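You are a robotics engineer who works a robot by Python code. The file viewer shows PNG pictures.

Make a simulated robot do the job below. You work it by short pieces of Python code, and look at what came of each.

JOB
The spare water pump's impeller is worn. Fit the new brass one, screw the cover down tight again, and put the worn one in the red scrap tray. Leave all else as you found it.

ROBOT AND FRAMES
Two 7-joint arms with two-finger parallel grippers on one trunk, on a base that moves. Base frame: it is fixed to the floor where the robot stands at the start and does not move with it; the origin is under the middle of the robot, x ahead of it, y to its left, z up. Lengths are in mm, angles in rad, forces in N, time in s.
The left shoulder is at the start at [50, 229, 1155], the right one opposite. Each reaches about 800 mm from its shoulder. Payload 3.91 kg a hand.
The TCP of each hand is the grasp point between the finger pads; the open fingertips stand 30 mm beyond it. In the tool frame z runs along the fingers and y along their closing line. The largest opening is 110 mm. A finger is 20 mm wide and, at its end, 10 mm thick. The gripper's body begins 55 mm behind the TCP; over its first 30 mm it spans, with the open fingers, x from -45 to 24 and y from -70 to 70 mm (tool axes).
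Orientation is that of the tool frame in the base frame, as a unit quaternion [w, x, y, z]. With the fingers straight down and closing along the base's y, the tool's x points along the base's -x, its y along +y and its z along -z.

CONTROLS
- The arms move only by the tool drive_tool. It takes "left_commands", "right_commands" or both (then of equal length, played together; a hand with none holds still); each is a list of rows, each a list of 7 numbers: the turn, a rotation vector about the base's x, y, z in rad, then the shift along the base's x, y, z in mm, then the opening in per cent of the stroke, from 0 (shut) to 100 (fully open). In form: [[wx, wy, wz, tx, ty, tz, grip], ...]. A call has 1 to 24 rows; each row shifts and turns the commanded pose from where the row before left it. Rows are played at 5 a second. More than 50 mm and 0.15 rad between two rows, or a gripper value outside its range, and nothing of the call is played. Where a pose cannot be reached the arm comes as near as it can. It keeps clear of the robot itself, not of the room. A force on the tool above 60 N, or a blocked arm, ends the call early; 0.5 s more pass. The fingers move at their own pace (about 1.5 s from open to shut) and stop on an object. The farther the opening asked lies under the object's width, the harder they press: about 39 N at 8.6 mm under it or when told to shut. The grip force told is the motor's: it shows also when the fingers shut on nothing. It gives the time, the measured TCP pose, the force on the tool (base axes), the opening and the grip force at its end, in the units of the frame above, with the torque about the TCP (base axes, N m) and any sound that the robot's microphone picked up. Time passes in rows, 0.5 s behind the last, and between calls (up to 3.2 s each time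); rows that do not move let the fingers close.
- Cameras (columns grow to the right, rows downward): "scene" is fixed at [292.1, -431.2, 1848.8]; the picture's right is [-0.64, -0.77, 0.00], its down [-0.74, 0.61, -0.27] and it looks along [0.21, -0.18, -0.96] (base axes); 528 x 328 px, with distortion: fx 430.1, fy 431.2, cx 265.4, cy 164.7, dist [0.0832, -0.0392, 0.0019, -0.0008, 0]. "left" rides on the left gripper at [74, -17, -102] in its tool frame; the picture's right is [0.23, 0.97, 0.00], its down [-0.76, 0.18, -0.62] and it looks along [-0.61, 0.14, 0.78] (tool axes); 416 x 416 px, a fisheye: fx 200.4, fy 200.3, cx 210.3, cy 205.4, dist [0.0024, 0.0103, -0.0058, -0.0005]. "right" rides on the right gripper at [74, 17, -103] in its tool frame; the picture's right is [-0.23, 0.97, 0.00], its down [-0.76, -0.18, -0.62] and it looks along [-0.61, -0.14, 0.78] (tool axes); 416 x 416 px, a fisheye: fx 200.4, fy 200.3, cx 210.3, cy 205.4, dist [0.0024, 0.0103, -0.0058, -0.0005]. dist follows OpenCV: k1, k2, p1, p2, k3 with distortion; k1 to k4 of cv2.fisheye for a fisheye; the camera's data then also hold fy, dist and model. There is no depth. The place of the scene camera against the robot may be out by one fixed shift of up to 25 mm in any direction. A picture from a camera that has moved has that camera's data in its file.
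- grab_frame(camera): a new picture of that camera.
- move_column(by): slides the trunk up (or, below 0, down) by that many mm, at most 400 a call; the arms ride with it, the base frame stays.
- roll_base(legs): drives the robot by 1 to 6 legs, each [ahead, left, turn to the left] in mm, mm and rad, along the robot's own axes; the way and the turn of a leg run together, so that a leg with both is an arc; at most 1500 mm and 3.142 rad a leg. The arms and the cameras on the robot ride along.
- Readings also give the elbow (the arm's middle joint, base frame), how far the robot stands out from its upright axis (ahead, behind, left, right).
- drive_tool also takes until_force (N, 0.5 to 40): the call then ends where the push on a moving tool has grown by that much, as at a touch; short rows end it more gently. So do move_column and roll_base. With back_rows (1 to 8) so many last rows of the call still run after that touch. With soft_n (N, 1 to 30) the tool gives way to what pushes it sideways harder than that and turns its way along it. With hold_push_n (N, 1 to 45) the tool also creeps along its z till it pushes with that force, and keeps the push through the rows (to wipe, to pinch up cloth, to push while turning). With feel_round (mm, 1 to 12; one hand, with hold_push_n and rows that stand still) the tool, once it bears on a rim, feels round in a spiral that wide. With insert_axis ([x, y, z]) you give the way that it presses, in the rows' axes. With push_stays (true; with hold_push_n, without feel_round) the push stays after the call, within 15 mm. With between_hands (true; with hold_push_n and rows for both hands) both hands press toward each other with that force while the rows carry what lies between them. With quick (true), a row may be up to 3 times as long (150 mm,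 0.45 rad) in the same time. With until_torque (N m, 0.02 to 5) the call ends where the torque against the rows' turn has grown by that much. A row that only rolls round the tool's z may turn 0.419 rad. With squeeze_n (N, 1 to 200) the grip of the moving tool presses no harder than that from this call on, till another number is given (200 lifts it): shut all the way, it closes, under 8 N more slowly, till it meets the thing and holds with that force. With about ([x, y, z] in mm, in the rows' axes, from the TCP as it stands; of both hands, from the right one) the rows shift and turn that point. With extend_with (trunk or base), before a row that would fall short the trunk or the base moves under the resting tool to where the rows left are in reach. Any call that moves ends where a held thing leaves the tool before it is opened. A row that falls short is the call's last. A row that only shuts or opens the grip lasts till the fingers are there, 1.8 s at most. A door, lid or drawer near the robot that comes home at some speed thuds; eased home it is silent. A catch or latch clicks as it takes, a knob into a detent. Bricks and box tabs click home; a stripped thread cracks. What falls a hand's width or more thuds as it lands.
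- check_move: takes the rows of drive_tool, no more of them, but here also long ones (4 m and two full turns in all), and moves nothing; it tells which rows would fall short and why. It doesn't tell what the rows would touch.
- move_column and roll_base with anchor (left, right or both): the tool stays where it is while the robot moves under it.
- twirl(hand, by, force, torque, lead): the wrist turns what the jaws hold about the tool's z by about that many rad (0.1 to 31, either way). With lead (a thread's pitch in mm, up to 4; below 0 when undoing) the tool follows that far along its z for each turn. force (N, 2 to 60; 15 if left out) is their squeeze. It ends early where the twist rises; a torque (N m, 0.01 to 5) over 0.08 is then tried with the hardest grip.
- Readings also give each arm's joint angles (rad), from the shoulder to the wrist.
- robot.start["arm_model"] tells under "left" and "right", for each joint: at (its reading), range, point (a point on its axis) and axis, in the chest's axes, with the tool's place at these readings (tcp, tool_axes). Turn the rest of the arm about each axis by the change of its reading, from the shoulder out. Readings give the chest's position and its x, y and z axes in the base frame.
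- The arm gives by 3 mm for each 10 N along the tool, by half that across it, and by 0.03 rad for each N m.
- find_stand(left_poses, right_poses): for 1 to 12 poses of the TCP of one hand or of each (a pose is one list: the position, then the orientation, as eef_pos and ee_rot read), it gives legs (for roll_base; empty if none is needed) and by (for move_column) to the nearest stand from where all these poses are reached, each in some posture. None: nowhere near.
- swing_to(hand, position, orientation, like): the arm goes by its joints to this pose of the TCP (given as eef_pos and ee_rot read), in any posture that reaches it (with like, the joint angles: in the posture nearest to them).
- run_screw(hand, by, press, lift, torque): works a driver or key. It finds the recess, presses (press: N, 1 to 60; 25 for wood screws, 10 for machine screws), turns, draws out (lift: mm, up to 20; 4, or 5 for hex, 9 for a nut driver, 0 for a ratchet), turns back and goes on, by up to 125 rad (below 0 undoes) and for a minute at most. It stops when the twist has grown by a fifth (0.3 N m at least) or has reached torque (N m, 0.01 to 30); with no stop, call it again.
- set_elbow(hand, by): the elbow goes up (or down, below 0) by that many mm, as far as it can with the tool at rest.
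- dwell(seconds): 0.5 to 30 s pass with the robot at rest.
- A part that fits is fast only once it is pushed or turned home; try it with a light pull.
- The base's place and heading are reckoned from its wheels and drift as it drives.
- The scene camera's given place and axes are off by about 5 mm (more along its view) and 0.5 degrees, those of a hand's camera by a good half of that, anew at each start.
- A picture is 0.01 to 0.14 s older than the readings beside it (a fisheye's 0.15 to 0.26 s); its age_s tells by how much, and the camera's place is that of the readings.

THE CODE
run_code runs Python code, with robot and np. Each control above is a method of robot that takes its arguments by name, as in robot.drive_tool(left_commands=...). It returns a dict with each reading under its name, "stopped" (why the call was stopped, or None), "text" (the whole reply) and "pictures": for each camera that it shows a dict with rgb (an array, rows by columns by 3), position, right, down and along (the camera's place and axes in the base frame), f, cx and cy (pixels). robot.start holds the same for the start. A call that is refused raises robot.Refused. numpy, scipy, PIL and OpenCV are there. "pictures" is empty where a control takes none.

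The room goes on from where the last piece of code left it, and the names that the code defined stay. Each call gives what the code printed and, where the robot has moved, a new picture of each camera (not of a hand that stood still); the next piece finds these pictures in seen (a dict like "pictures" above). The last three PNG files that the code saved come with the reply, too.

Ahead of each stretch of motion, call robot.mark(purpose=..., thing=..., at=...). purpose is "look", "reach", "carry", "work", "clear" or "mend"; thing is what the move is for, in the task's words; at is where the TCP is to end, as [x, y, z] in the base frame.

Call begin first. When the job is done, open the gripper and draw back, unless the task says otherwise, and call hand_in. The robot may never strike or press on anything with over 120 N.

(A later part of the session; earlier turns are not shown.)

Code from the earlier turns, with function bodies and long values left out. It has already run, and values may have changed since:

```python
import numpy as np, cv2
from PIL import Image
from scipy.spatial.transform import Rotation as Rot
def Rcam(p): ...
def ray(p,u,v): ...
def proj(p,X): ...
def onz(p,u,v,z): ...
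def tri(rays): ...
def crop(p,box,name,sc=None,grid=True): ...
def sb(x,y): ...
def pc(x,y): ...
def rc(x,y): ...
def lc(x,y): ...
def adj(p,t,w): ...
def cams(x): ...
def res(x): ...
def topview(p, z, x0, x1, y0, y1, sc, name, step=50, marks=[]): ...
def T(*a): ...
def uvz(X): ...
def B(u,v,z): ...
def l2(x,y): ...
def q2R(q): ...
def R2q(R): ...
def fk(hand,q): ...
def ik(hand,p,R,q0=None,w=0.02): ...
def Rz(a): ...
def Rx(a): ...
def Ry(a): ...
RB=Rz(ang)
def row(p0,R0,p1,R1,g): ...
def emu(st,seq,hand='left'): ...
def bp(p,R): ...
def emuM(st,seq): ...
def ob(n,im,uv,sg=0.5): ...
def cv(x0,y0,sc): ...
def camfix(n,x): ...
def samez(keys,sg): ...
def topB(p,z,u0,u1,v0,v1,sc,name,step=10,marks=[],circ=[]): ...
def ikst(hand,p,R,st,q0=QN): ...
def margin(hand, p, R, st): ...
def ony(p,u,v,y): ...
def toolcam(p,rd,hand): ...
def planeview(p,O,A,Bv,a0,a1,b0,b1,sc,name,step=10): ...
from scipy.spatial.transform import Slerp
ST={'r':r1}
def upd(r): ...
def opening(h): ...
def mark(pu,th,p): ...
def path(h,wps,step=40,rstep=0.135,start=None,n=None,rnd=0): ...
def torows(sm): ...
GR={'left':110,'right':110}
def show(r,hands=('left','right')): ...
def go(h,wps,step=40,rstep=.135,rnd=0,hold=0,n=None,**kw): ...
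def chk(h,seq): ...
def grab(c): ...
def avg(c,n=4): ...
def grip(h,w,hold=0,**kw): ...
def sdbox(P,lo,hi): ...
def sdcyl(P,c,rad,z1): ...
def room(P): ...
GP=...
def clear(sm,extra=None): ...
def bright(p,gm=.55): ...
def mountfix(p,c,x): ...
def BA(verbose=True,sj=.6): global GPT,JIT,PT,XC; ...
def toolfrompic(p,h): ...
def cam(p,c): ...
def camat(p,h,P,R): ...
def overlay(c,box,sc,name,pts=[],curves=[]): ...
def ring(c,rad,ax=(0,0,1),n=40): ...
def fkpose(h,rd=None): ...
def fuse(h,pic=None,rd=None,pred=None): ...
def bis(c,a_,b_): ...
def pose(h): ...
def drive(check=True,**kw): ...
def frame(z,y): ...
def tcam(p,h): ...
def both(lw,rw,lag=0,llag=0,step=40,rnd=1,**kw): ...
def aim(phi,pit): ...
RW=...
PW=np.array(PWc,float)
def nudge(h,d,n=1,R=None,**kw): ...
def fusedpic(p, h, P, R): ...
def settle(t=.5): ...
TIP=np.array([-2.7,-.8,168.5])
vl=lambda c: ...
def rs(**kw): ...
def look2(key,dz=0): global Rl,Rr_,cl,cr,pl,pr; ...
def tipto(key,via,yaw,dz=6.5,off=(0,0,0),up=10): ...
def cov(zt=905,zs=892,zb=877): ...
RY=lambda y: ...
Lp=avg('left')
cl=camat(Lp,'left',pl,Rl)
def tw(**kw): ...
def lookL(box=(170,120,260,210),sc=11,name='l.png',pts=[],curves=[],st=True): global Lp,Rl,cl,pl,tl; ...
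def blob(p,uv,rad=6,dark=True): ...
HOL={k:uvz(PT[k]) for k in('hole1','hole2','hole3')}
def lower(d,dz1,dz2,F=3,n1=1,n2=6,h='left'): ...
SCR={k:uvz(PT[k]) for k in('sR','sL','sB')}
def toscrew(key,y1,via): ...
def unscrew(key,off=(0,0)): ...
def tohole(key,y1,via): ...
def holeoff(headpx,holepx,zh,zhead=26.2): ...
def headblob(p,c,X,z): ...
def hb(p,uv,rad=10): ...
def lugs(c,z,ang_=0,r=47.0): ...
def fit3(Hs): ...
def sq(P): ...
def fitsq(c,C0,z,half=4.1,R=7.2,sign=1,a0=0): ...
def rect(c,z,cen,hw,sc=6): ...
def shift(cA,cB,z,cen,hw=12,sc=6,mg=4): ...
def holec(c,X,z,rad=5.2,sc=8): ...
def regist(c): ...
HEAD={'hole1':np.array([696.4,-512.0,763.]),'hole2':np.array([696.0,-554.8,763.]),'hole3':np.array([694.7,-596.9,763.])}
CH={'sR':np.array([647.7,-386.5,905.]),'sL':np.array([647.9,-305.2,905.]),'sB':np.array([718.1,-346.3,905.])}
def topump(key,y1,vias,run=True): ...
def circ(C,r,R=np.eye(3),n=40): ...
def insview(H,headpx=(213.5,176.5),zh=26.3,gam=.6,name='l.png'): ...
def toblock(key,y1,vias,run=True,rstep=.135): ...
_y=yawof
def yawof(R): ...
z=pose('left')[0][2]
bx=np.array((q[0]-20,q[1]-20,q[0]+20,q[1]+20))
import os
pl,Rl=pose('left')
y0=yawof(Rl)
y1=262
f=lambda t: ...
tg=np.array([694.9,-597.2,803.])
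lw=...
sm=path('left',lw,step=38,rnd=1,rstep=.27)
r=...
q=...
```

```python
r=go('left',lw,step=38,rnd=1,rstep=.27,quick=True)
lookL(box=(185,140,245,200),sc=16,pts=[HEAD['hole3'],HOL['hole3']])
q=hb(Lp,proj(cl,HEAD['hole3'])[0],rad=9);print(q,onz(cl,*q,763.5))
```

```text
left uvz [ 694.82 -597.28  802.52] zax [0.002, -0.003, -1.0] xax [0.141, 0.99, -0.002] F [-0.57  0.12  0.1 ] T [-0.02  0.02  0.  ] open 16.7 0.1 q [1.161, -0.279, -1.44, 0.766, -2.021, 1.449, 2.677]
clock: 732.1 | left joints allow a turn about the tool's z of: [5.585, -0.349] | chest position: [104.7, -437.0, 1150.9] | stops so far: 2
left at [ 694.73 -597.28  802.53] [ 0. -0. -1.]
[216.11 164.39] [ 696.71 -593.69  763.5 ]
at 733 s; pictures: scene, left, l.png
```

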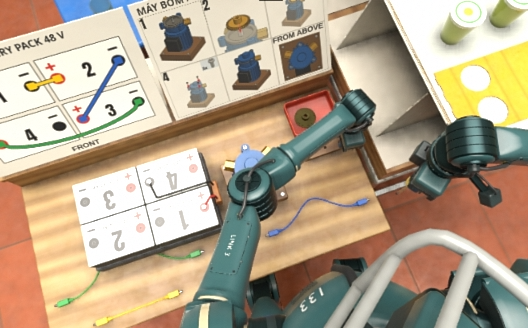

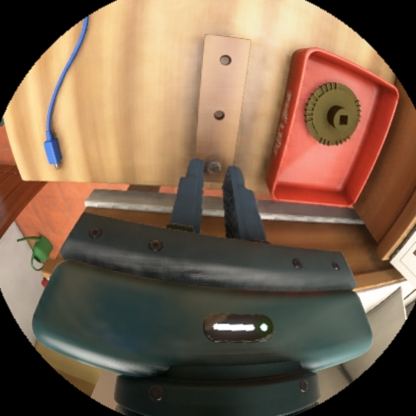

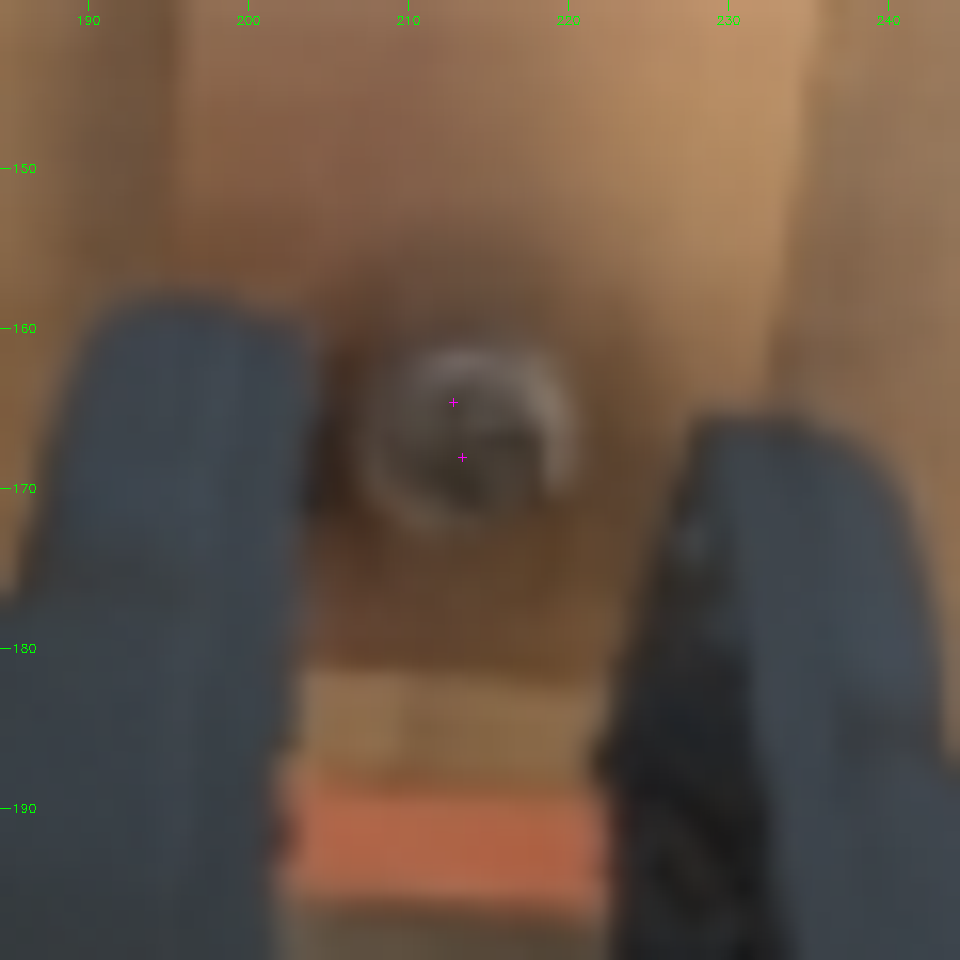

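```python
X=onz(cl,213.8,167.0,763.5);d=X-pl;print(X,d)
r=lower(d[:2],pl[2]-789.2-6,6,F=3,n1=1,n2=2)
r=grip('left',0,squeeze_n=20);GR['left']=0
lookL(box=(185,150,245,210),sc=16)
d=insview(HOL['hole3'])
```

```text
[ 695.11 -596.18  763.5 ] [  0.39   1.1  -39.03]
left uvz [ 694.54 -595.93  789.87] zax [0.002, -0.004, -1.0] xax [0.141, 0.99, -0.004] F [ 0.83 -0.24 -0.2 ] T [0.03 0.   0.01] open 16.7 0.1 q [1.143, -0.29, -1.449, 0.731, -2.028, 1.421, 2.66]
clock: 733.6 | left joints allow a turn about the tool's z of: [5.585, -0.349] | chest position: [104.6, -437.2, 1150.9] | stops so far: 2
left uvz [ 694.43 -595.82  790.  ] zax [0.003, -0.004, -1.0] xax [0.141, 0.99, -0.004] F [ 0.58 -0.75  0.1 ] T [-0.   -0.02  0.01] open 9.5 20.7 q [1.143, -0.29, -1.449, 0.73, -2.028, 1.421, 2.66]
clock: 734.6 | left_mean force: [-0.17, 0.21, 0.13] | right_mean force: [-0.32, -0.18, -0.96] | left joints allow a turn about the tool's z of: [5.585, -0.349] | chest position: [104.6, -437.1, 1150.9] | stops so far: 2
left at [ 694.79 -596.23  790.08] [ 0. -0. -1.]
head tool [-0.14  0.05 26.3 ] tip [ 694.9  -596.53  748.08] hole [ 694.63 -598.08  755.83] d [-0.28 -1.55  7.75]
at 735 s; pictures: scene, left, l.png
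```

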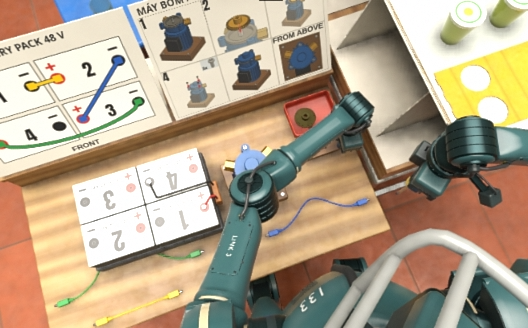

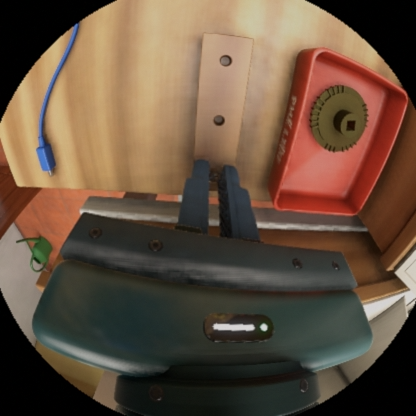

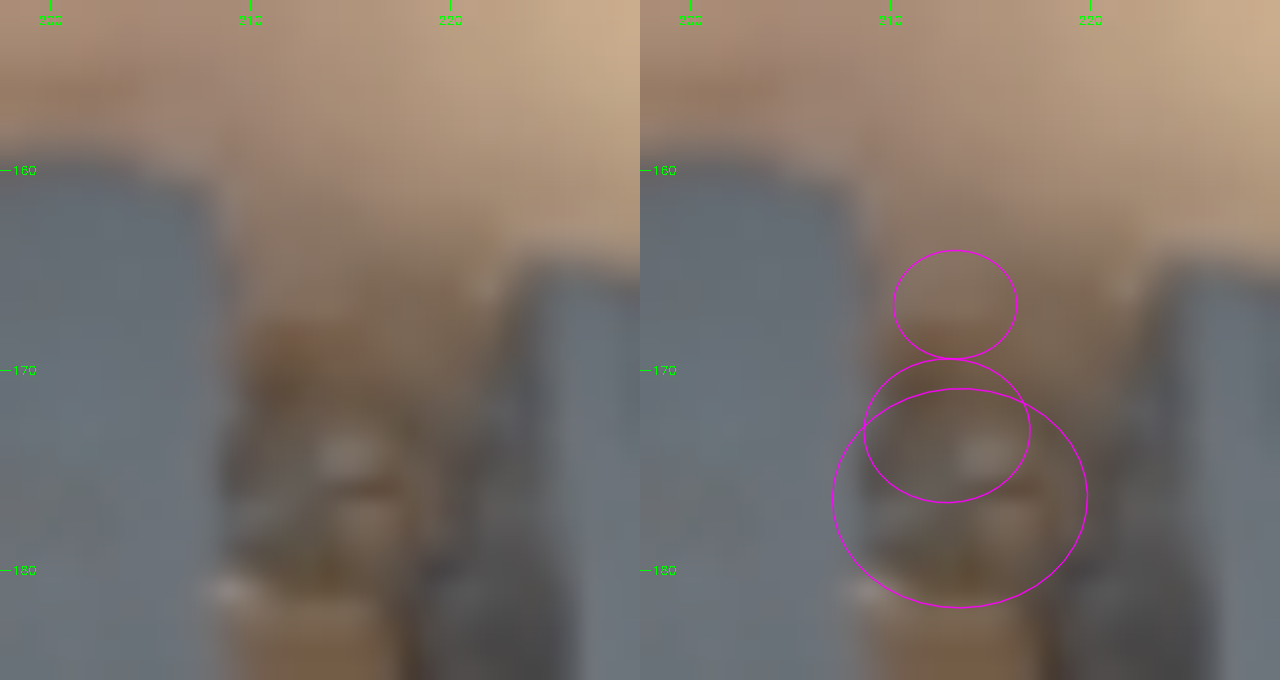

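```python
CH['sR']=np.array([648.0,-386.6,905.])
r=topump('sR',250,[(684,-550,910),(664,-470,958),(651,-415,970)])
lookL(box=(185,140,245,200),sc=16,pts=[CH['sR']])
d=insview(CH['sR'],(213.5,176.3),26.6)
```

```text
261.890866282639 {('hand', 'table'): (np.float64(42.0), 0), ('hand', 'box'): (np.float64(12.1), 0), ('load', 'table'): (np.float64(30.1), 0), ('hand', 'pump'): (np.float64(12.0), 9), ('hand', 'port'): (np.float64(30.0), 9), ('load', 'pump'): (np.float64(0.0), 9), ('load', 'port'): (np.float64(18.0), 9)} [ 0.    0.   23.06] every row is in reach
left uvz [ 647.21 -386.39  952.88] zax [0.0, 0.001, -1.0] xax [0.342, 0.94, 0.001] F [-0.29  0.53 -0.4 ] T [ 0.01 -0.02  0.03] open 9.5 20.9 q [1.333, 0.501, -1.337, 1.934, -1.726, 1.754, 2.817]
clock: 737.6 | left joints allow a turn about the tool's z of: [5.76, -0.175] | chest position: [104.2, -438.4, 1152.4] | stops so far: 2
left at [ 647.64 -386.59  953.18] [-0.  0. -1.]
head tool [-0.14  0.05 26.6 ] tip [ 647.6  -386.65  910.88] hole [ 648.  -386.6  905. ] d [ 0.4   0.05 -5.88]
at 738 s; pictures: scene, left, l.png
```

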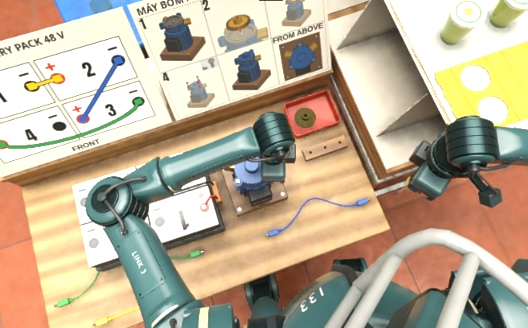

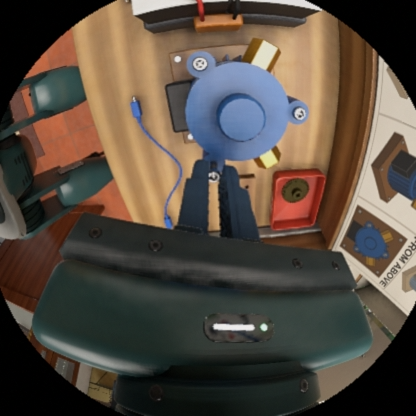

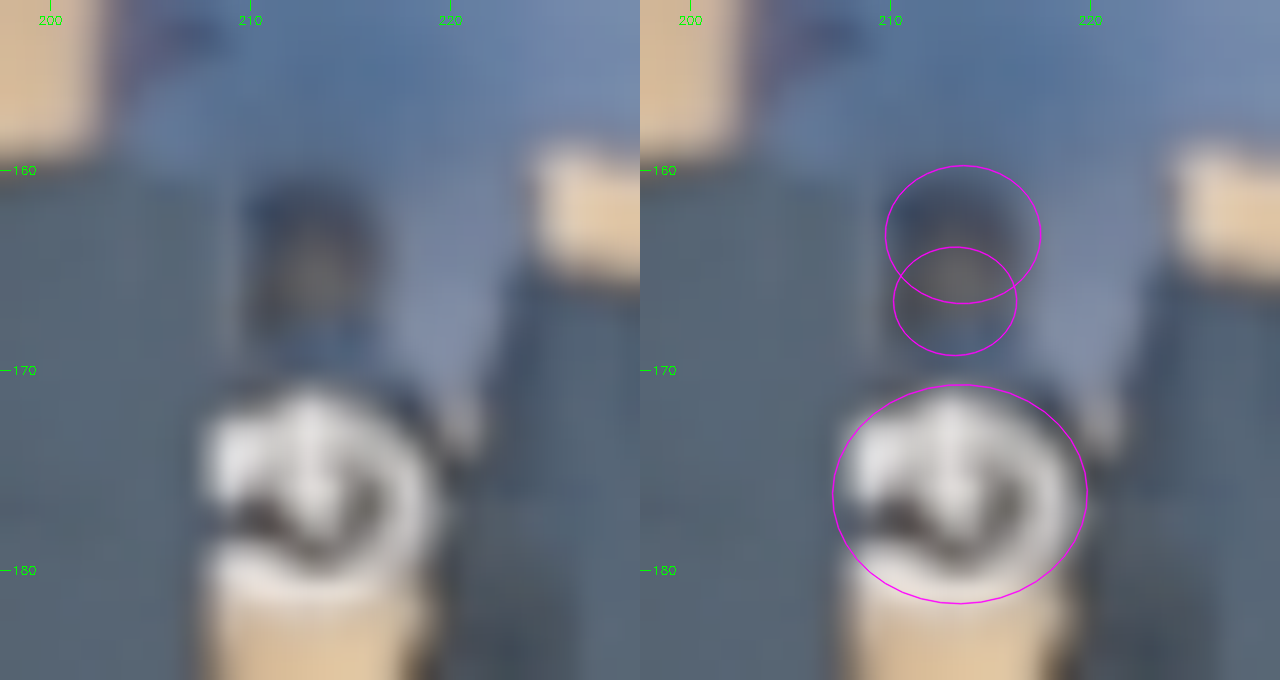

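```python
d=insview(onz(cl,213.3,163.8,905),(213.3,176.4),26.6)
r=lower(d[:2],3,12.5,F=3,n1=1,n2=6)
z=pose('left')[0][2];print(z)
if 938.3<z<941.8:
    mark('work','cover screw',(648,-386.6,937.5))
    r=tw(by=20,force=15,lead=0.9)
lookL(box=(185,140,245,200),sc=16,pts=[CH['sR']+[0,0,4],CH['sR']+[0,0,8.6]],curves=[circ(CH['sR'],9.8)])
```

```text
head tool [-0.25 -0.07 26.6 ] tip [ 647.44 -386.72  910.88] hole [ 647.65 -387.07  905.  ] d [ 0.21 -0.35 -5.88]
left uvz [ 647.37 -387.07  939.  ] zax [-0.001, 0.002, -1.0] xax [0.342, 0.94, 0.002] F [-0.33  0.63  0.1 ] T [0.03 0.05 0.02] open 9.5 20.8 q [1.312, 0.499, -1.354, 1.927, -1.754, 1.735, 2.812]
clock: 740.1 | left joints allow a turn about the tool's z of: [5.76, -0.175] | chest position: [104.2, -438.4, 1152.4] | stops so far: 2 | stopped in row 7 (left hand): the force on the tool changed by as much as was asked; the commanded pose now lies on the row's line, as far along as the tool got
938.9989708087339
left uvz [ 648.17 -385.91  936.99] zax [0.009, -0.007, -1.0] xax [-0.998, -0.056, -0.009] F [-0.19  0.25  0.2 ] T [0.01 0.03 0.06] open 17.7 0.1 q [1.377, 0.518, -1.436, 1.934, -1.724, 1.66, -1.485]
clock: 794.3 | left_mean force: [0.01, -0.45, 0.06] | right_mean force: [-0.3, 0.02, -0.73] | chest position: [104.2, -438.4, 1152.4] | stops so far: 2 | fingers rolled: 20.001 | strokes: 7
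left at [ 648.59 -386.08  937.13] [ 0.01 -0.01 -1.  ]
at 795 s; pictures: scene, left, l.png
```

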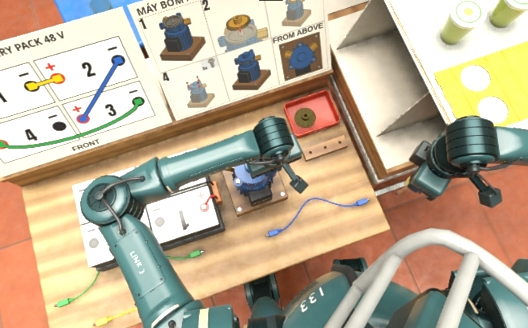

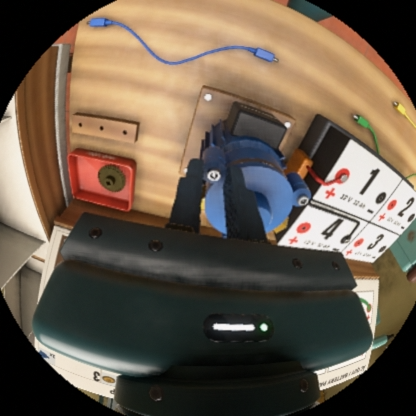

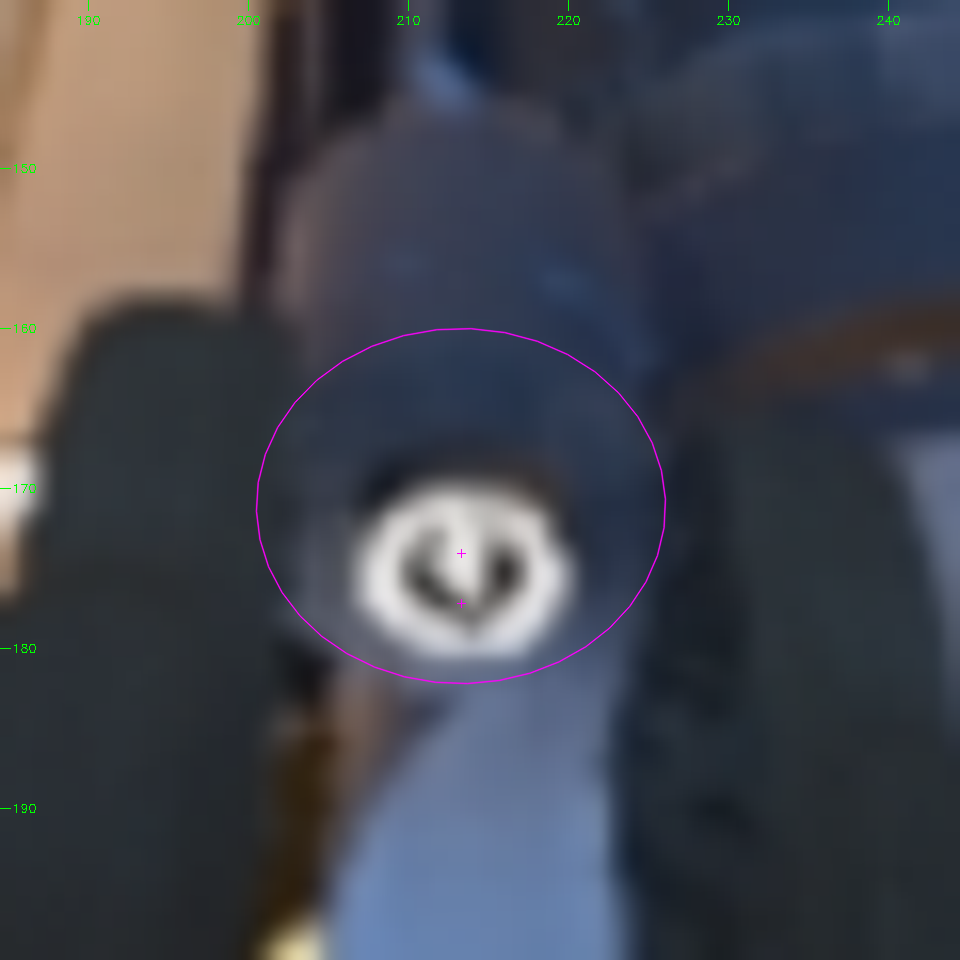

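```python
from scipy.spatial.distance import cdist
print(GP.shape,GP.min(0),GP.max(0),TIP,PW)
pl,Rl=pose('left');pr,Rr_=pose('right')
sl=Slerp([0,1],Rot.from_matrix([Rl,RW]));S=lambda t:sl(t).as_matrix()
lw=[(pl+[0,0,42],S(.04),17.5),(np.array([660,-310,990.]),S(.4),17.5),(np.array([672,-245,975.]),S(.8),17.5),(PW,RW,17.5)]
Rn=RY(6);X=SCR['sR']+[0,0,1.6];tg=X+[1.0,0,6.5]-Rn@TIP
sr=Slerp([0,1],Rot.from_matrix([Rr_,Rn]));Q=lambda t:sr(t).as_matrix()
rw=[(np.array([565,-520,935.])-Q(.45)@TIP,Q(.45),0),(np.array([630,-415,938.])-Q(.9)@TIP,Q(.9),0),(tg+[0,0,12],Rn,0),(tg,Rn,0)]
a=path('left',lw,step=38,rnd=1);b=path('right',rw,step=34,rnd=1)
print(len(a),len(b),clear(a[1:]))
print(robot.check_move(left_commands=torows(a))['text']);print(robot.check_move(right_commands=torows(b))['text'])
GPR=np.r_[GP*[1,-1,1],np.array([[0,0,z] for z in range(0,170,10)])]
def hh(a,b,lag):
    n=max(len(a),len(b)+lag);o=[]
    for i in range(n):
        p,R,_=a[min(i,len(a)-1)];q,S_,_=b[min(max(i-lag,0),len(b)-1)]
        o.append(round(cdist(GP@R.T+p,GPR@S_.T+q).min()))
    return o
for lag in (5,7,9): print(lag,hh(a,b,lag))
for s in b: print((s[0]+s[1]@TIP).round(1))
```

```text
(38, 3) [ -45.  -54. -190.] [ 92.  54. -55.] [ -2.7  -0.8 168.5] [ 675. -228.  955.]
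17 11 {('hand', 'pump'): (np.float64(9.4), 0), ('hand', 'port'): (np.float64(33.4), 0)}
every row is in reach
right hand would fall short: row 8, 9, 10 (row 8: the arm would meet the other arm; short by 29.0 mm and 0.052 rad; the last pose is in reach with the trunk moved by -150.0 mm; with extend_with the robot looks for a place from which the rows are in reach)
5 [157, 151, 153, 167, 182, 199, 197, 188, 176, 164, 154, 143, 133, 124, 119, 118, 124]
7 [157, 151, 153, 167, 182, 199, 217, 236, 235, 226, 215, 204, 191, 178, 164, 151, 138, 124]
9 [157, 151, 153, 167, 182, 199, 217, 236, 256, 275, 275, 264, 248, 232, 214, 197, 178, 156, 138, 124]
[ 503.1 -628.4  897.1]
[ 513.  -611.   903.2]
[ 526.9 -586.7  911.7]
[ 542.8 -558.9  921.4]
[ 558.9 -531.   929.8]
[ 575.7 -502.9  934.6]
[ 593.2 -474.5  936.3]
[ 610.7 -446.1  937.1]
[ 628.4 -418.1  935.8]
[ 642.5 -396.6  929. ]
[ 648.9 -386.9  917.2]
at 795 s; pictures: scene
```

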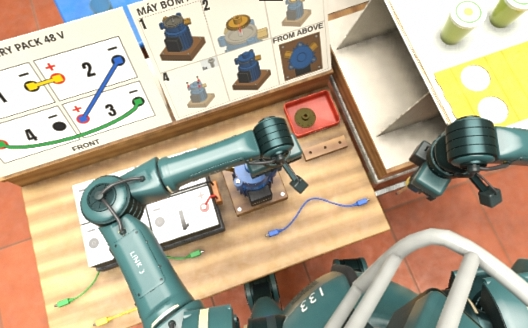

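```python
mark('reach','cover screw',tg)
r=both(lw,rw,lag=7,step=38,rstep_mm=34)
Rp,Lp=look2('sR',1.6)
```

```text
left uvz [ 675.44 -228.31  954.66] zax [0.132, -0.776, -0.616] xax [0.11, -0.607, 0.787] F [0.16 0.16 0.6 ] T [ 0.    0.   -0.01] open 17.7 0.0 q [0.862, 1.475, -1.11, 2.126, -1.058, 0.696, -0.925]
right uvz [ 646.55 -386.04 1084.69] zax [-0.003, 0.002, -1.0] xax [-0.994, -0.105, 0.003] F [-0.44 -0.26 -1.  ] T [ 0.01 -0.02  0.02] open 29.1 39.3 q [1.819, 0.038, -1.463, 1.491, -1.326, 1.703, -1.969]
clock: 798.7 | left joints allow a turn about the tool's z of: [2.094, -3.84] | right joints allow a turn about the tool's z of: [5.585, -1.047] | chest position: [105.0, -437.7, 1151.1] | stops so far: 2
tip-screw by readings [1.25 0.41 5.77]
at 799 s; pictures: scene, right, left, two.png
```

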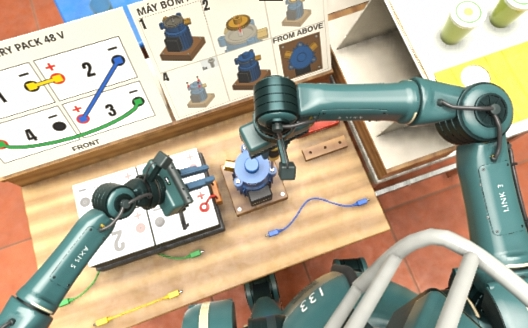

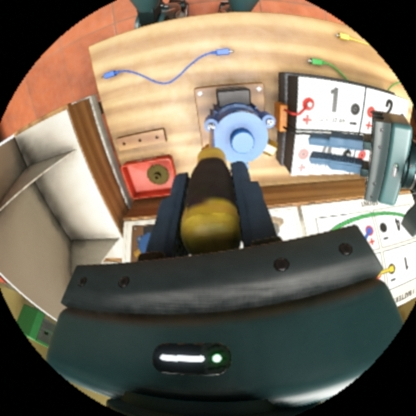

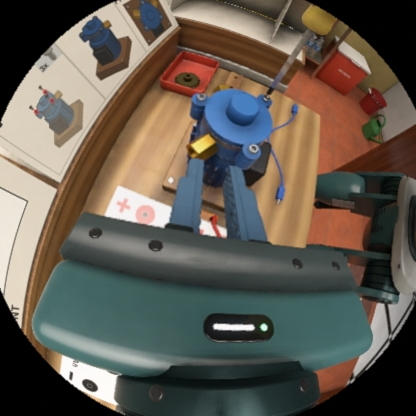

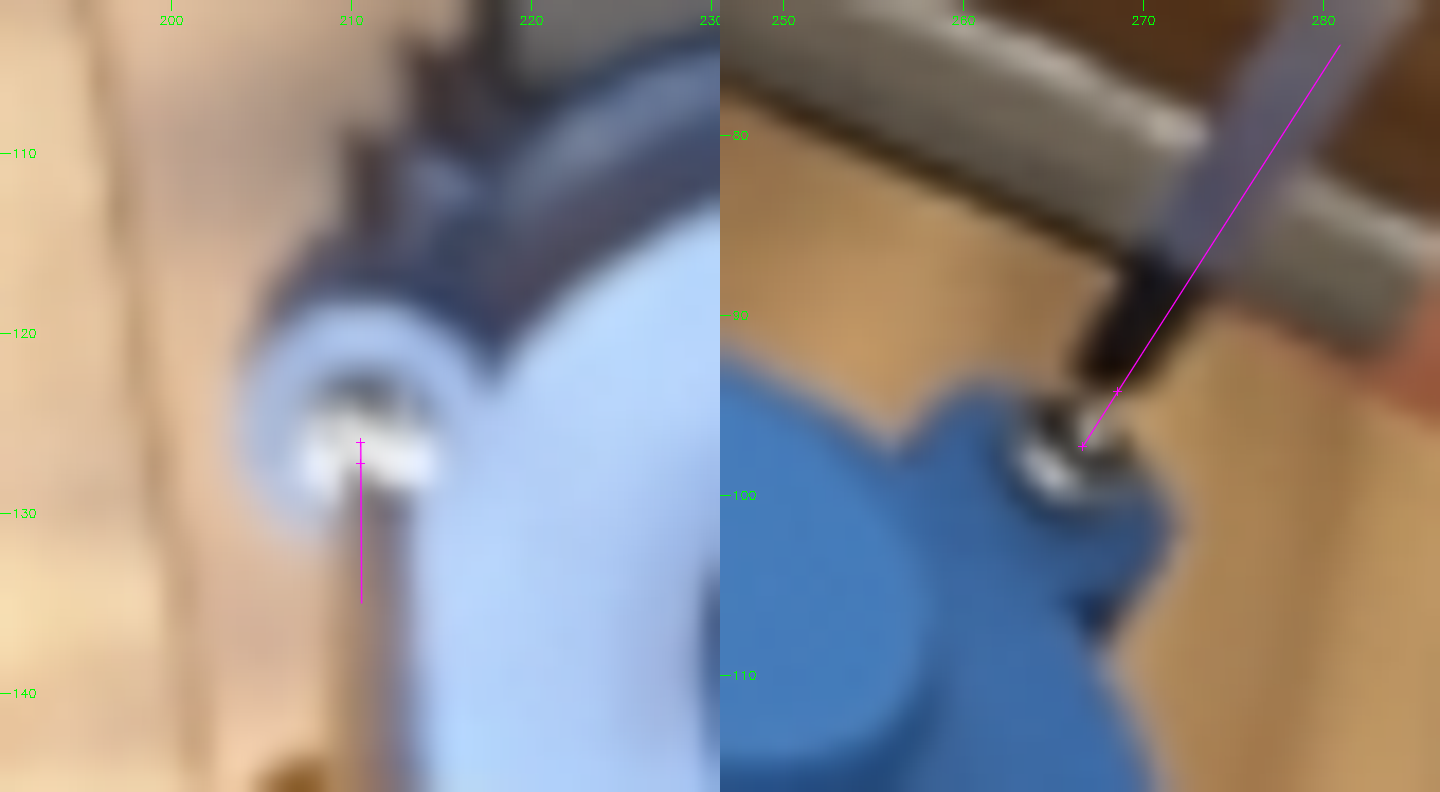

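```python
mark('work','cover screw',tg-[0,0,10])
r=rs(by=25,press=14,lift=4)
print(r['text'])
Rp,Lp=look2('sR',0)
```

```text
right uvz [ 648.13 -386.25 1075.39] zax [0.009, -0.007, -1.0] xax [0.732, -0.682, 0.012] F [-0.53 -0.29 -0.5 ] T [-0.05  0.01 -0.02] open 29.1 39.6 q [1.923, 0.04, -1.611, 1.503, -1.229, 1.576, 2.002]
clock: 845.5 | chest position: [104.9, -437.7, 1151.6] | stops so far: 2 | turned: 12.217 | stopped: the twist has grown
clock: 845.5
left_eef_pos: [559.8, -441.1, 955.3]
left_ee_rot: [-0.337, -0.581, 0.686, -0.279]
left_contact_force: [0.3, -0.8, -0.5]
left_ft_torque: [0.0, 0.01, -0.01]
left_opening: 17.7
left_finger_force: 0.0
left_joint angles: [0.862, 1.475, -1.11, 2.126, -1.058, 0.696, -0.925]
left_elbow: [461.7, -25.9, 1128.3]
right_eef_pos: [481.8, -580.6, 1076.0]
right_ee_rot: [0.002, 0.855, -0.519, 0.005]
right_contact_force: [-0.6, -0.1, -0.5]
right_ft_torque: [-0.04, 0.03, -0.02]
right_opening: 29.1
right_finger_force: 39.6
right_joint angles: [1.923, 0.04, -1.611, 1.503, -1.229, 1.576, 2.002]
right_elbow: [282.9, -803.2, 1256.0]
trunk travel left (down, up): [-373.0, 130.0]
robot x, y, heading: [104.7, -442.1, -0.538]
stands out: [474.0, 295.0, 599.0, 295.0]
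chest position: [104.9, -437.7, 1151.6]
chest axes: [[0.856, -0.517, 0.0002], [0.517, 0.856, 0.0], [-0.0001, 0.0001, 1.0]]
stops so far: 2
turned: 12.217
stopped: the twist has grown
tip-screw by readings [ 0.32  1.69 -1.86]
at 846 s; pictures: scene, right, two.png
```

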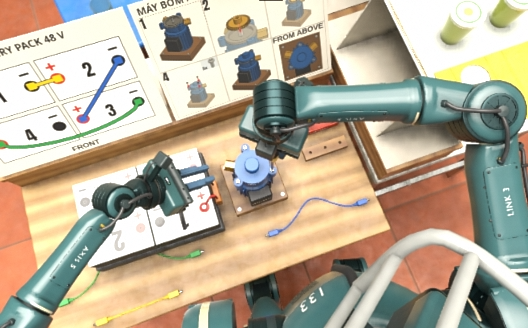

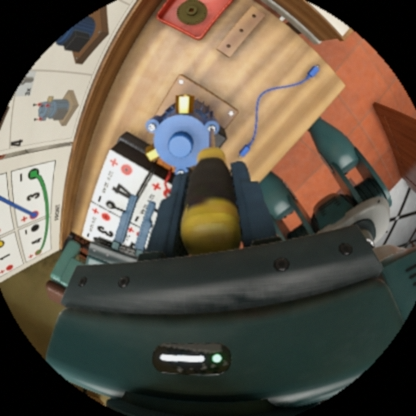

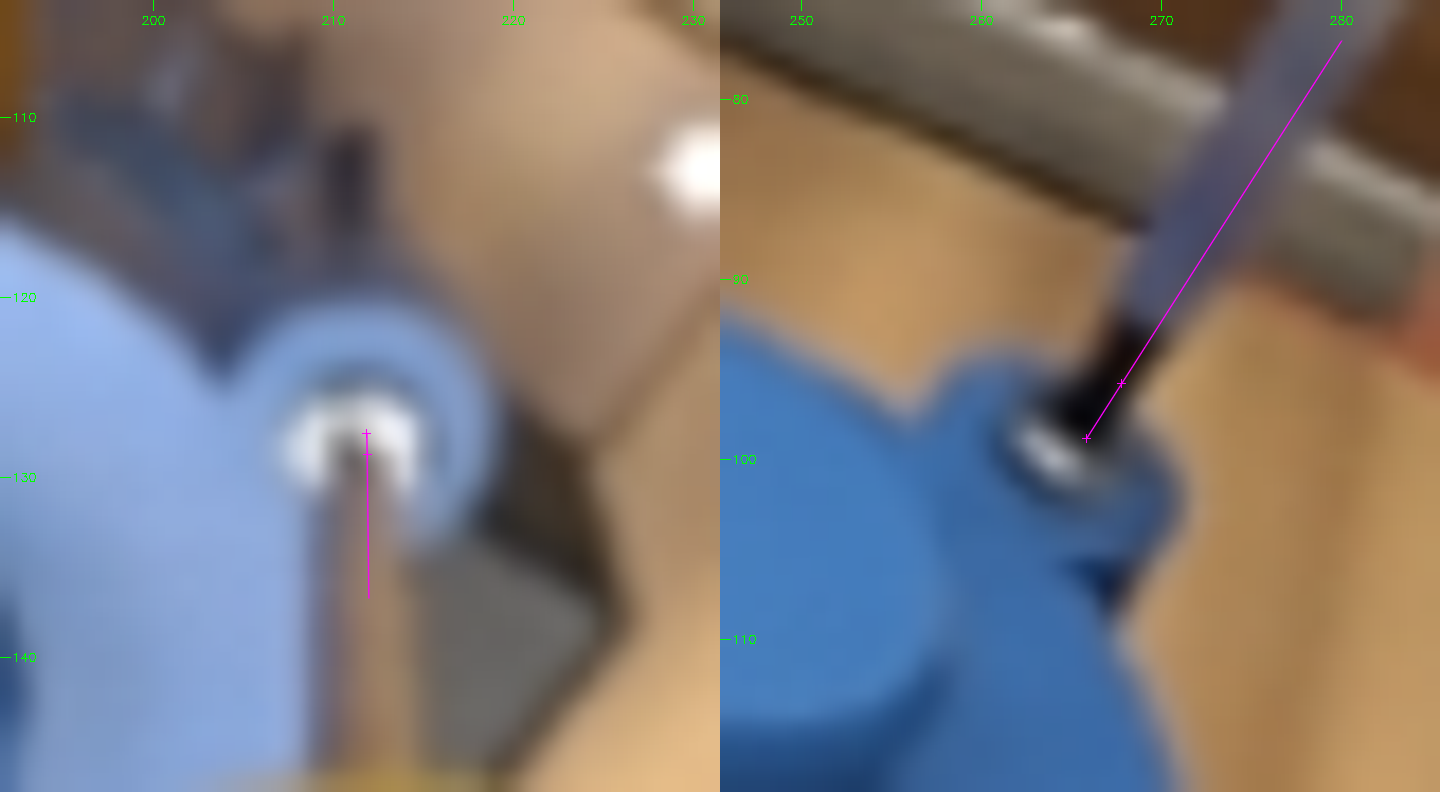

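```python
def snug(tq=0.45,push=20,st=.02):
    p0,R0=pose('right');y0=_y(R0)
    ab=RB@(R0@TIP)
    rows=[[0,0,0,0,0,0,0]]*2+[[0,0,-st,0,0,0,0]]*22
    r=drive(check=False,right=rows,hold_push_n=push,until_torque=tq,about=[float(x) for x in ab])
    p1,R1=pose('right');print('turned',Rot.from_matrix(R1@R0.T).as_rotvec(),'moved',p1-p0);return r
r=snug()
print(r['text'])
```

```text
right uvz [ 648.18 -387.41 1075.65] zax [0.005, -0.007, -1.0] xax [0.576, -0.817, 0.009] F [-0.53 -0.29 -0.7 ] T [-0.11  0.02  0.03] open 29.1 39.1 q [1.937, 0.04, -1.628, 1.501, -1.21, 1.562, 2.201]
clock: 850.6 | right joints allow a turn about the tool's z of: [1.396, -5.236] | chest position: [104.4, -439.5, 1152.1] | stops so far: 2 | stopped in row 15 (right hand): the torque grew by the amount asked; the commanded pose is now the measured one
turned [ 0.    0.   -0.21] moved [-0.17 -0.36 -0.09]
clock: 850.6
left_eef_pos: [560.9, -441.6, 955.0]
left_ee_rot: [-0.337, -0.581, 0.687, -0.279]
left_contact_force: [1.4, 0.0, 0.3]
left_ft_torque: [0.0, 0.01, 0.03]
left_opening: 17.7
left_finger_force: 0.0
left_joint angles: [0.862, 1.475, -1.11, 2.126, -1.058, 0.696, -0.925]
left_elbow: [461.7, -25.9, 1128.3]
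right_eef_pos: [481.6, -580.8, 1076.0]
right_ee_rot: [0.003, 0.797, -0.604, 0.003]
right_contact_force: [-0.6, -0.1, -0.7]
right_ft_torque: [-0.1, 0.06, 0.03]
right_opening: 29.1
right_finger_force: 39.1
right_joint angles: [1.937, 0.04, -1.628, 1.501, -1.21, 1.562, 2.201]
right_elbow: [281.6, -806.7, 1262.0]
right joints allow a turn about the tool's z of: [1.396, -5.236]
trunk travel left (down, up): [-373.0, 130.0]
robot x, y, heading: [104.7, -442.1, -0.538]
stands out: [460.0, 295.0, 599.0, 295.0]
chest position: [104.4, -439.5, 1152.1]
chest axes: [[0.856, -0.517, 0.0003], [0.517, 0.856, 0.0002], [-0.0003, 0.0, 1.0]]
stops so far: 2
stopped in row 15 (right hand): the torque grew by the amount asked; the commanded pose is now the measured one
at 851 s; pictures: scene, right
```

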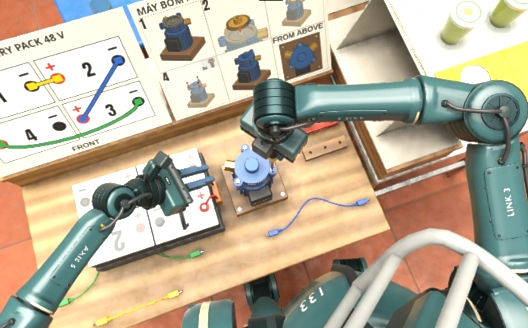

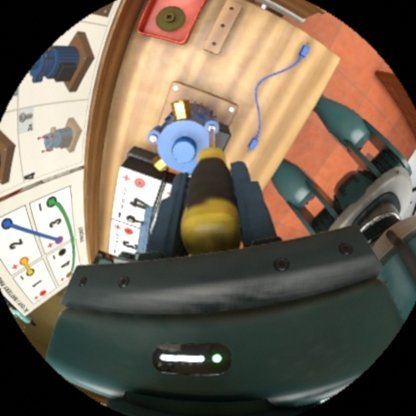

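```python
def tipto2(key,via,y1,dz=8.1,off=(1.0,0,0),run=True):
    pr,Rr_=pose('right');j7=ST['r']['right_joint angles'][6];y0=_y(Rr_)
    yest=6-np.degrees(j7+1.97);y0=y0+360*round((yest-y0)/360)
    t0=pr+Rr_@TIP;X=SCR[key]
    tips=[t0+[0,0,9],t0+[0,0,19]]+[np.array(v,float) for v in via]+[X+[0,0,dz+8],X+[0,0,dz]+np.array(off)]
    L=np.r_[0,np.cumsum([np.linalg.norm(a-b) for a,b in zip(tips[1:],tips[:-1])])];fr=np.clip(L/L[-2],0,1)
    w=[]
    for i,(t,f_) in enumerate(zip(tips,fr)):
        R=Rr_ if i==0 else RY(y0+(y1-y0)*f_);w.append((t-R@TIP,R,0))
    rs_=.27 if abs(y1-y0)>130 else .135
    sm=path('right',w[1:],step=16,rstep=rs_,start=(w[0][0],Rr_,0));sm=[(pr,Rr_,0),(pr+[0,0,5],Rr_,0)]+sm
    rows=torows(sm);print(y0,len(rows),robot.check_move(right_commands=rows[:24])['text'])
    print(np.array([s[0]+s[1]@TIP for s in sm]).round(0).tolist())
    if not run: return
    mark('reach','cover screw',w[-1][0])
    return drive(right=rows,**({'quick':True} if rs_>.15 else {}))
tipto2('sB',[(692,-382,928)],0,run=False)
```

```text
-234.7996719476648 19 every row is in reach
[[648.0, -386.0, 907.0], [648.0, -386.0, 912.0], [648.0, -386.0, 916.0], [648.0, -386.0, 919.0], [648.0, -386.0, 926.0], [653.0, -385.0, 926.0], [659.0, -385.0, 927.0], [665.0, -384.0, 927.0], [672.0, -384.0, 927.0], [678.0, -383.0, 927.0], [685.0, -383.0, 928.0], [692.0, -382.0, 928.0], [696.0, -378.0, 928.0], [700.0, -373.0, 927.0], [704.0, -368.0, 927.0], [708.0, -363.0, 926.0], [711.0, -358.0, 926.0], [715.0, -352.0, 926.0], [719.0, -347.0, 925.0], [720.0, -347.0, 917.0]]
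at 851 s; pictures: scene
```

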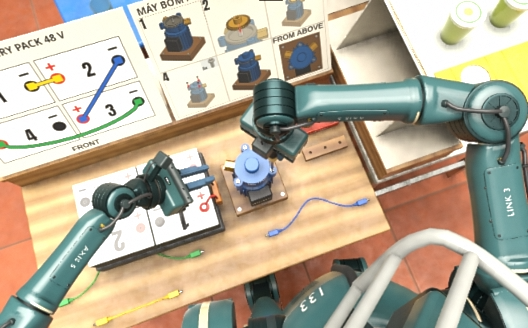

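```python
r=tipto2('sB',[(692,-382,928)],0,off=(0.7,0.2,0))
Rp,Lp=look2('sB',1.6)
```

```text
-234.7996719476648 19 every row is in reach
[[648.0, -386.0, 907.0], [648.0, -386.0, 912.0], [648.0, -386.0, 916.0], [648.0, -386.0, 919.0], [648.0, -386.0, 926.0], [653.0, -385.0, 926.0], [659.0, -385.0, 927.0], [665.0, -384.0, 927.0], [672.0, -384.0, 927.0], [678.0, -383.0, 927.0], [685.0, -383.0, 928.0], [692.0, -382.0, 928.0], [696.0, -378.0, 928.0], [700.0, -373.0, 927.0], [704.0, -368.0, 927.0], [708.0, -363.0, 926.0], [711.0, -358.0, 926.0], [715.0, -352.0, 926.0], [719.0, -347.0, 925.0], [719.0, -347.0, 917.0]]
right uvz [ 715.58 -344.81 1084.7 ] zax [0.002, -0.005, -1.0] xax [-1.0, -0.002, -0.002] F [-0.53 -0.61 -0.9 ] T [ 0.01 -0.01  0.01] open 29.1 39.1 q [1.768, -0.215, -1.415, 1.012, -1.471, 1.772, -2.096]
clock: 854.9 | right joints allow a turn about the tool's z of: [5.061, -0.873] | chest position: [104.7, -439.5, 1152.4] | stops so far: 2
tip-screw by readings [0.17 0.44 5.44]
at 855 s; pictures: scene, right, two.png
```

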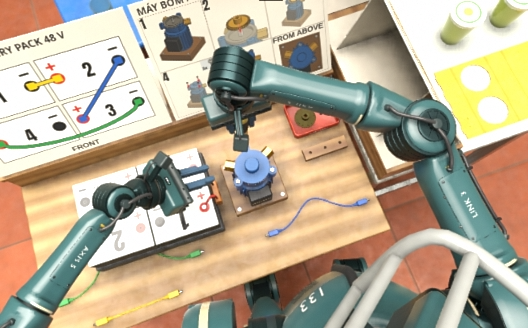

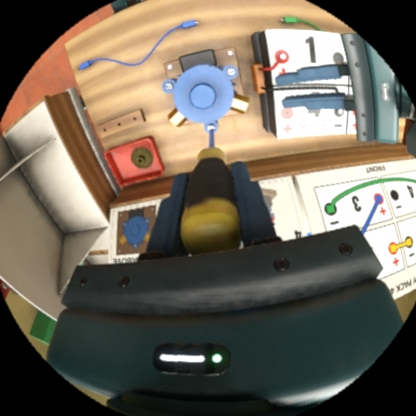

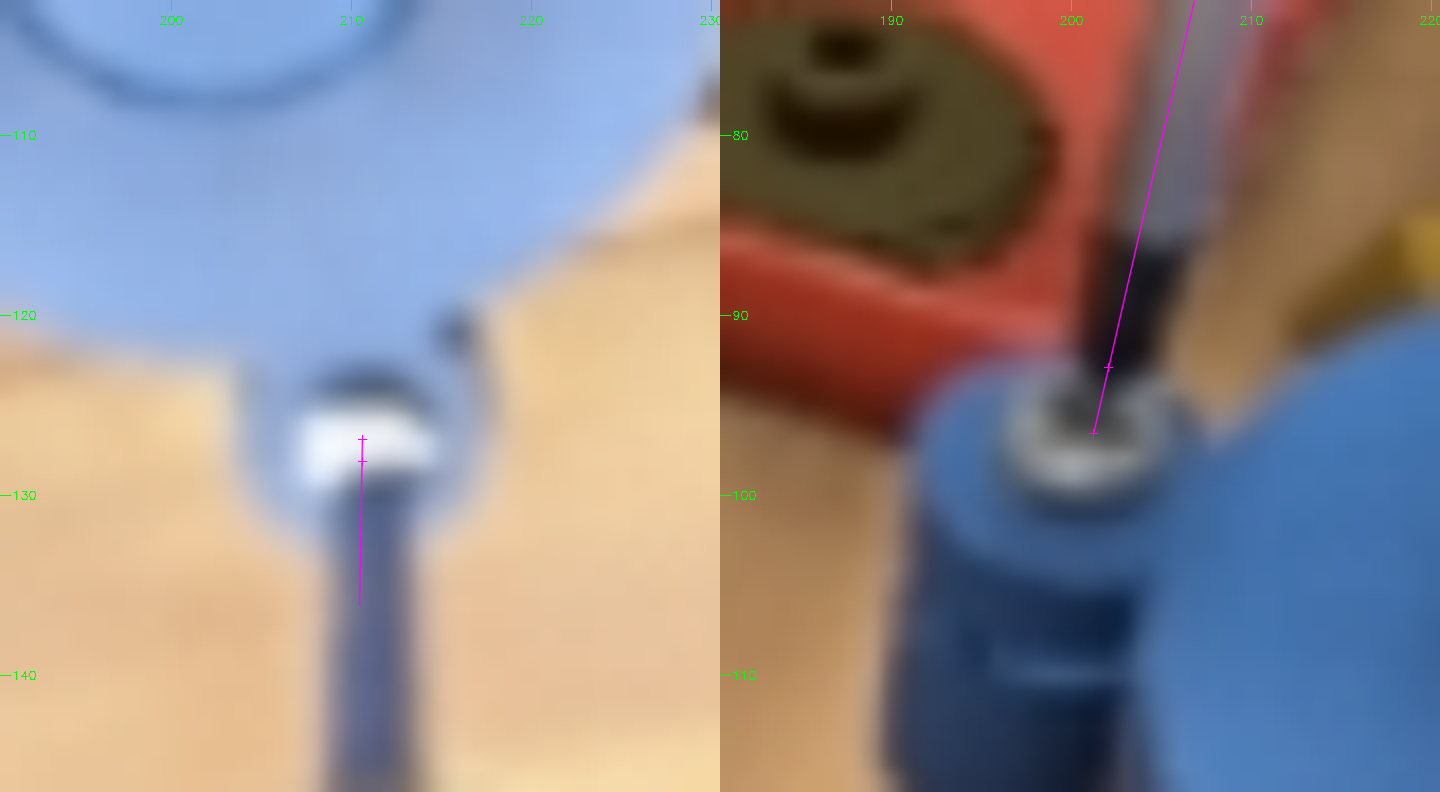

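```python
mark('work','cover screw',pr-[0,0,9])
r=rs(by=25,press=18,lift=4,torque=0.5)
Rp,Lp=look2('sB',0)
```

```text
right uvz [ 717.92 -346.22 1075.89] zax [0.019, -0.006, -1.0] xax [0.988, -0.155, 0.019] F [-0.52  0.56 -1.  ] T [ 0.05  0.08 -0.02] open 29.0 38.9 q [1.827, -0.197, -1.543, 1.035, -1.361, 1.674, 1.197]
clock: 901.5 | chest position: [104.5, -439.4, 1152.2] | stops so far: 2 | turned: 12.305 | stopped: the twist has grown
tip-screw by readings [-0.35  1.29 -2.33]
at 902 s; pictures: scene, right, two.png
```

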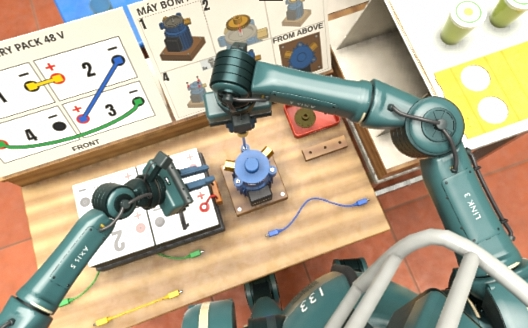

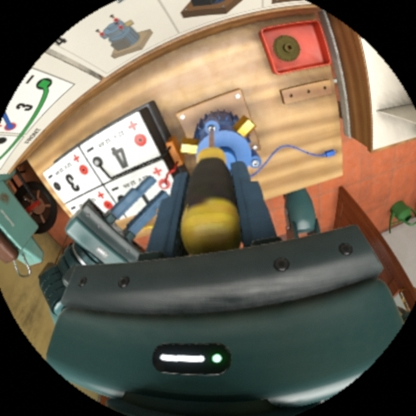

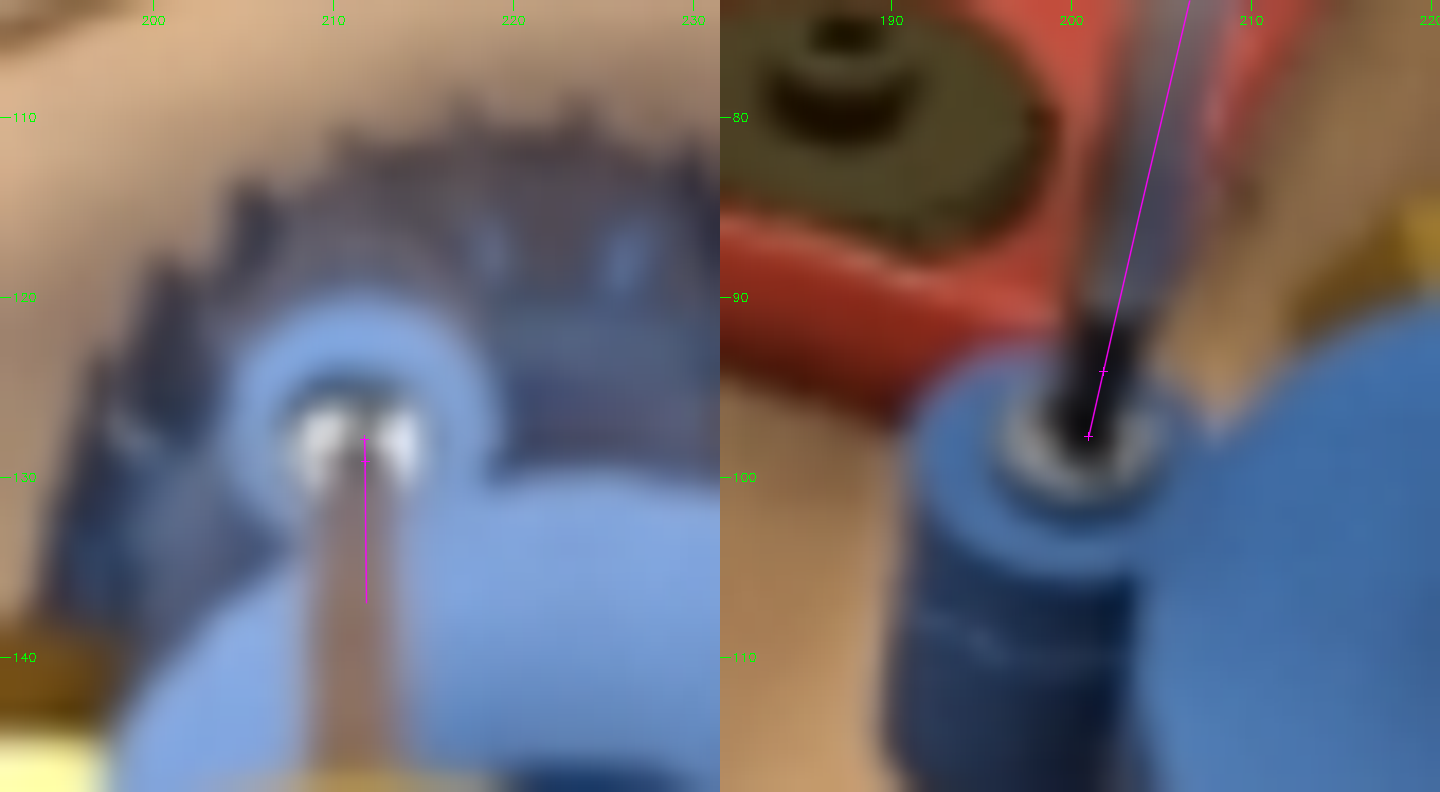

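```python
r=snug()
print(r['stopped'])
if r['stopped'] and 'torque' in r['stopped']:
    r=tipto2('sL',[(692,-311,928)],-30,off=(0.9,0.0,0))
    Rp,Lp=look2('sL',1.6)
```

```text
right uvz [ 717.32 -345.8  1075.46] zax [0.022, -0.009, -1.0] xax [0.98, -0.197, 0.023] F [-1.25  0.83  1.9 ] T [0.02 0.06 0.03] open 29.0 39.1 q [1.829, -0.199, -1.546, 1.035, -1.361, 1.674, 1.243]
clock: 903.7 | right joints allow a turn about the tool's z of: [1.745, -4.189] | chest position: [104.4, -439.3, 1152.1] | stops so far: 2 | stopped in row 7 (right hand): the torque grew by the amount asked; the commanded pose is now the measured one
turned [-0.   -0.   -0.04] moved [-1.03  0.6  -0.34]
stopped in row 7 (right hand): the torque grew by the amount asked; the commanded pose is now the measured one
-191.37359864760398 14 every row is in reach
[[718.0, -346.0, 907.0], [718.0, -346.0, 912.0], [718.0, -346.0, 916.0], [718.0, -346.0, 921.0], [716.0, -343.0, 926.0], [710.0, -336.0, 927.0], [704.0, -328.0, 927.0], [699.0, -321.0, 927.0], [694.0, -313.0, 928.0], [685.0, -311.0, 928.0], [676.0, -310.0, 927.0], [667.0, -309.0, 926.0], [658.0, -307.0, 926.0], [649.0, -306.0, 925.0], [649.0, -306.0, 917.0]]
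right uvz [ 647.65 -302.83 1085.69] zax [0.003, 0.001, -1.0] xax [-0.866, 0.5, -0.002] F [-0.09 -0.03 -1.4 ] T [-0.02 -0.02  0.01] open 29.0 39.2 q [1.812, -0.232, -1.435, 1.236, -1.377, 1.719, -1.321]
clock: 907.0 | right joints allow a turn about the tool's z of: [4.538, -1.571] | chest position: [103.8, -438.6, 1154.3] | stops so far: 2
tip-screw by readings [1.56 1.46 6.19]
at 907 s; pictures: scene, right, two.png
```

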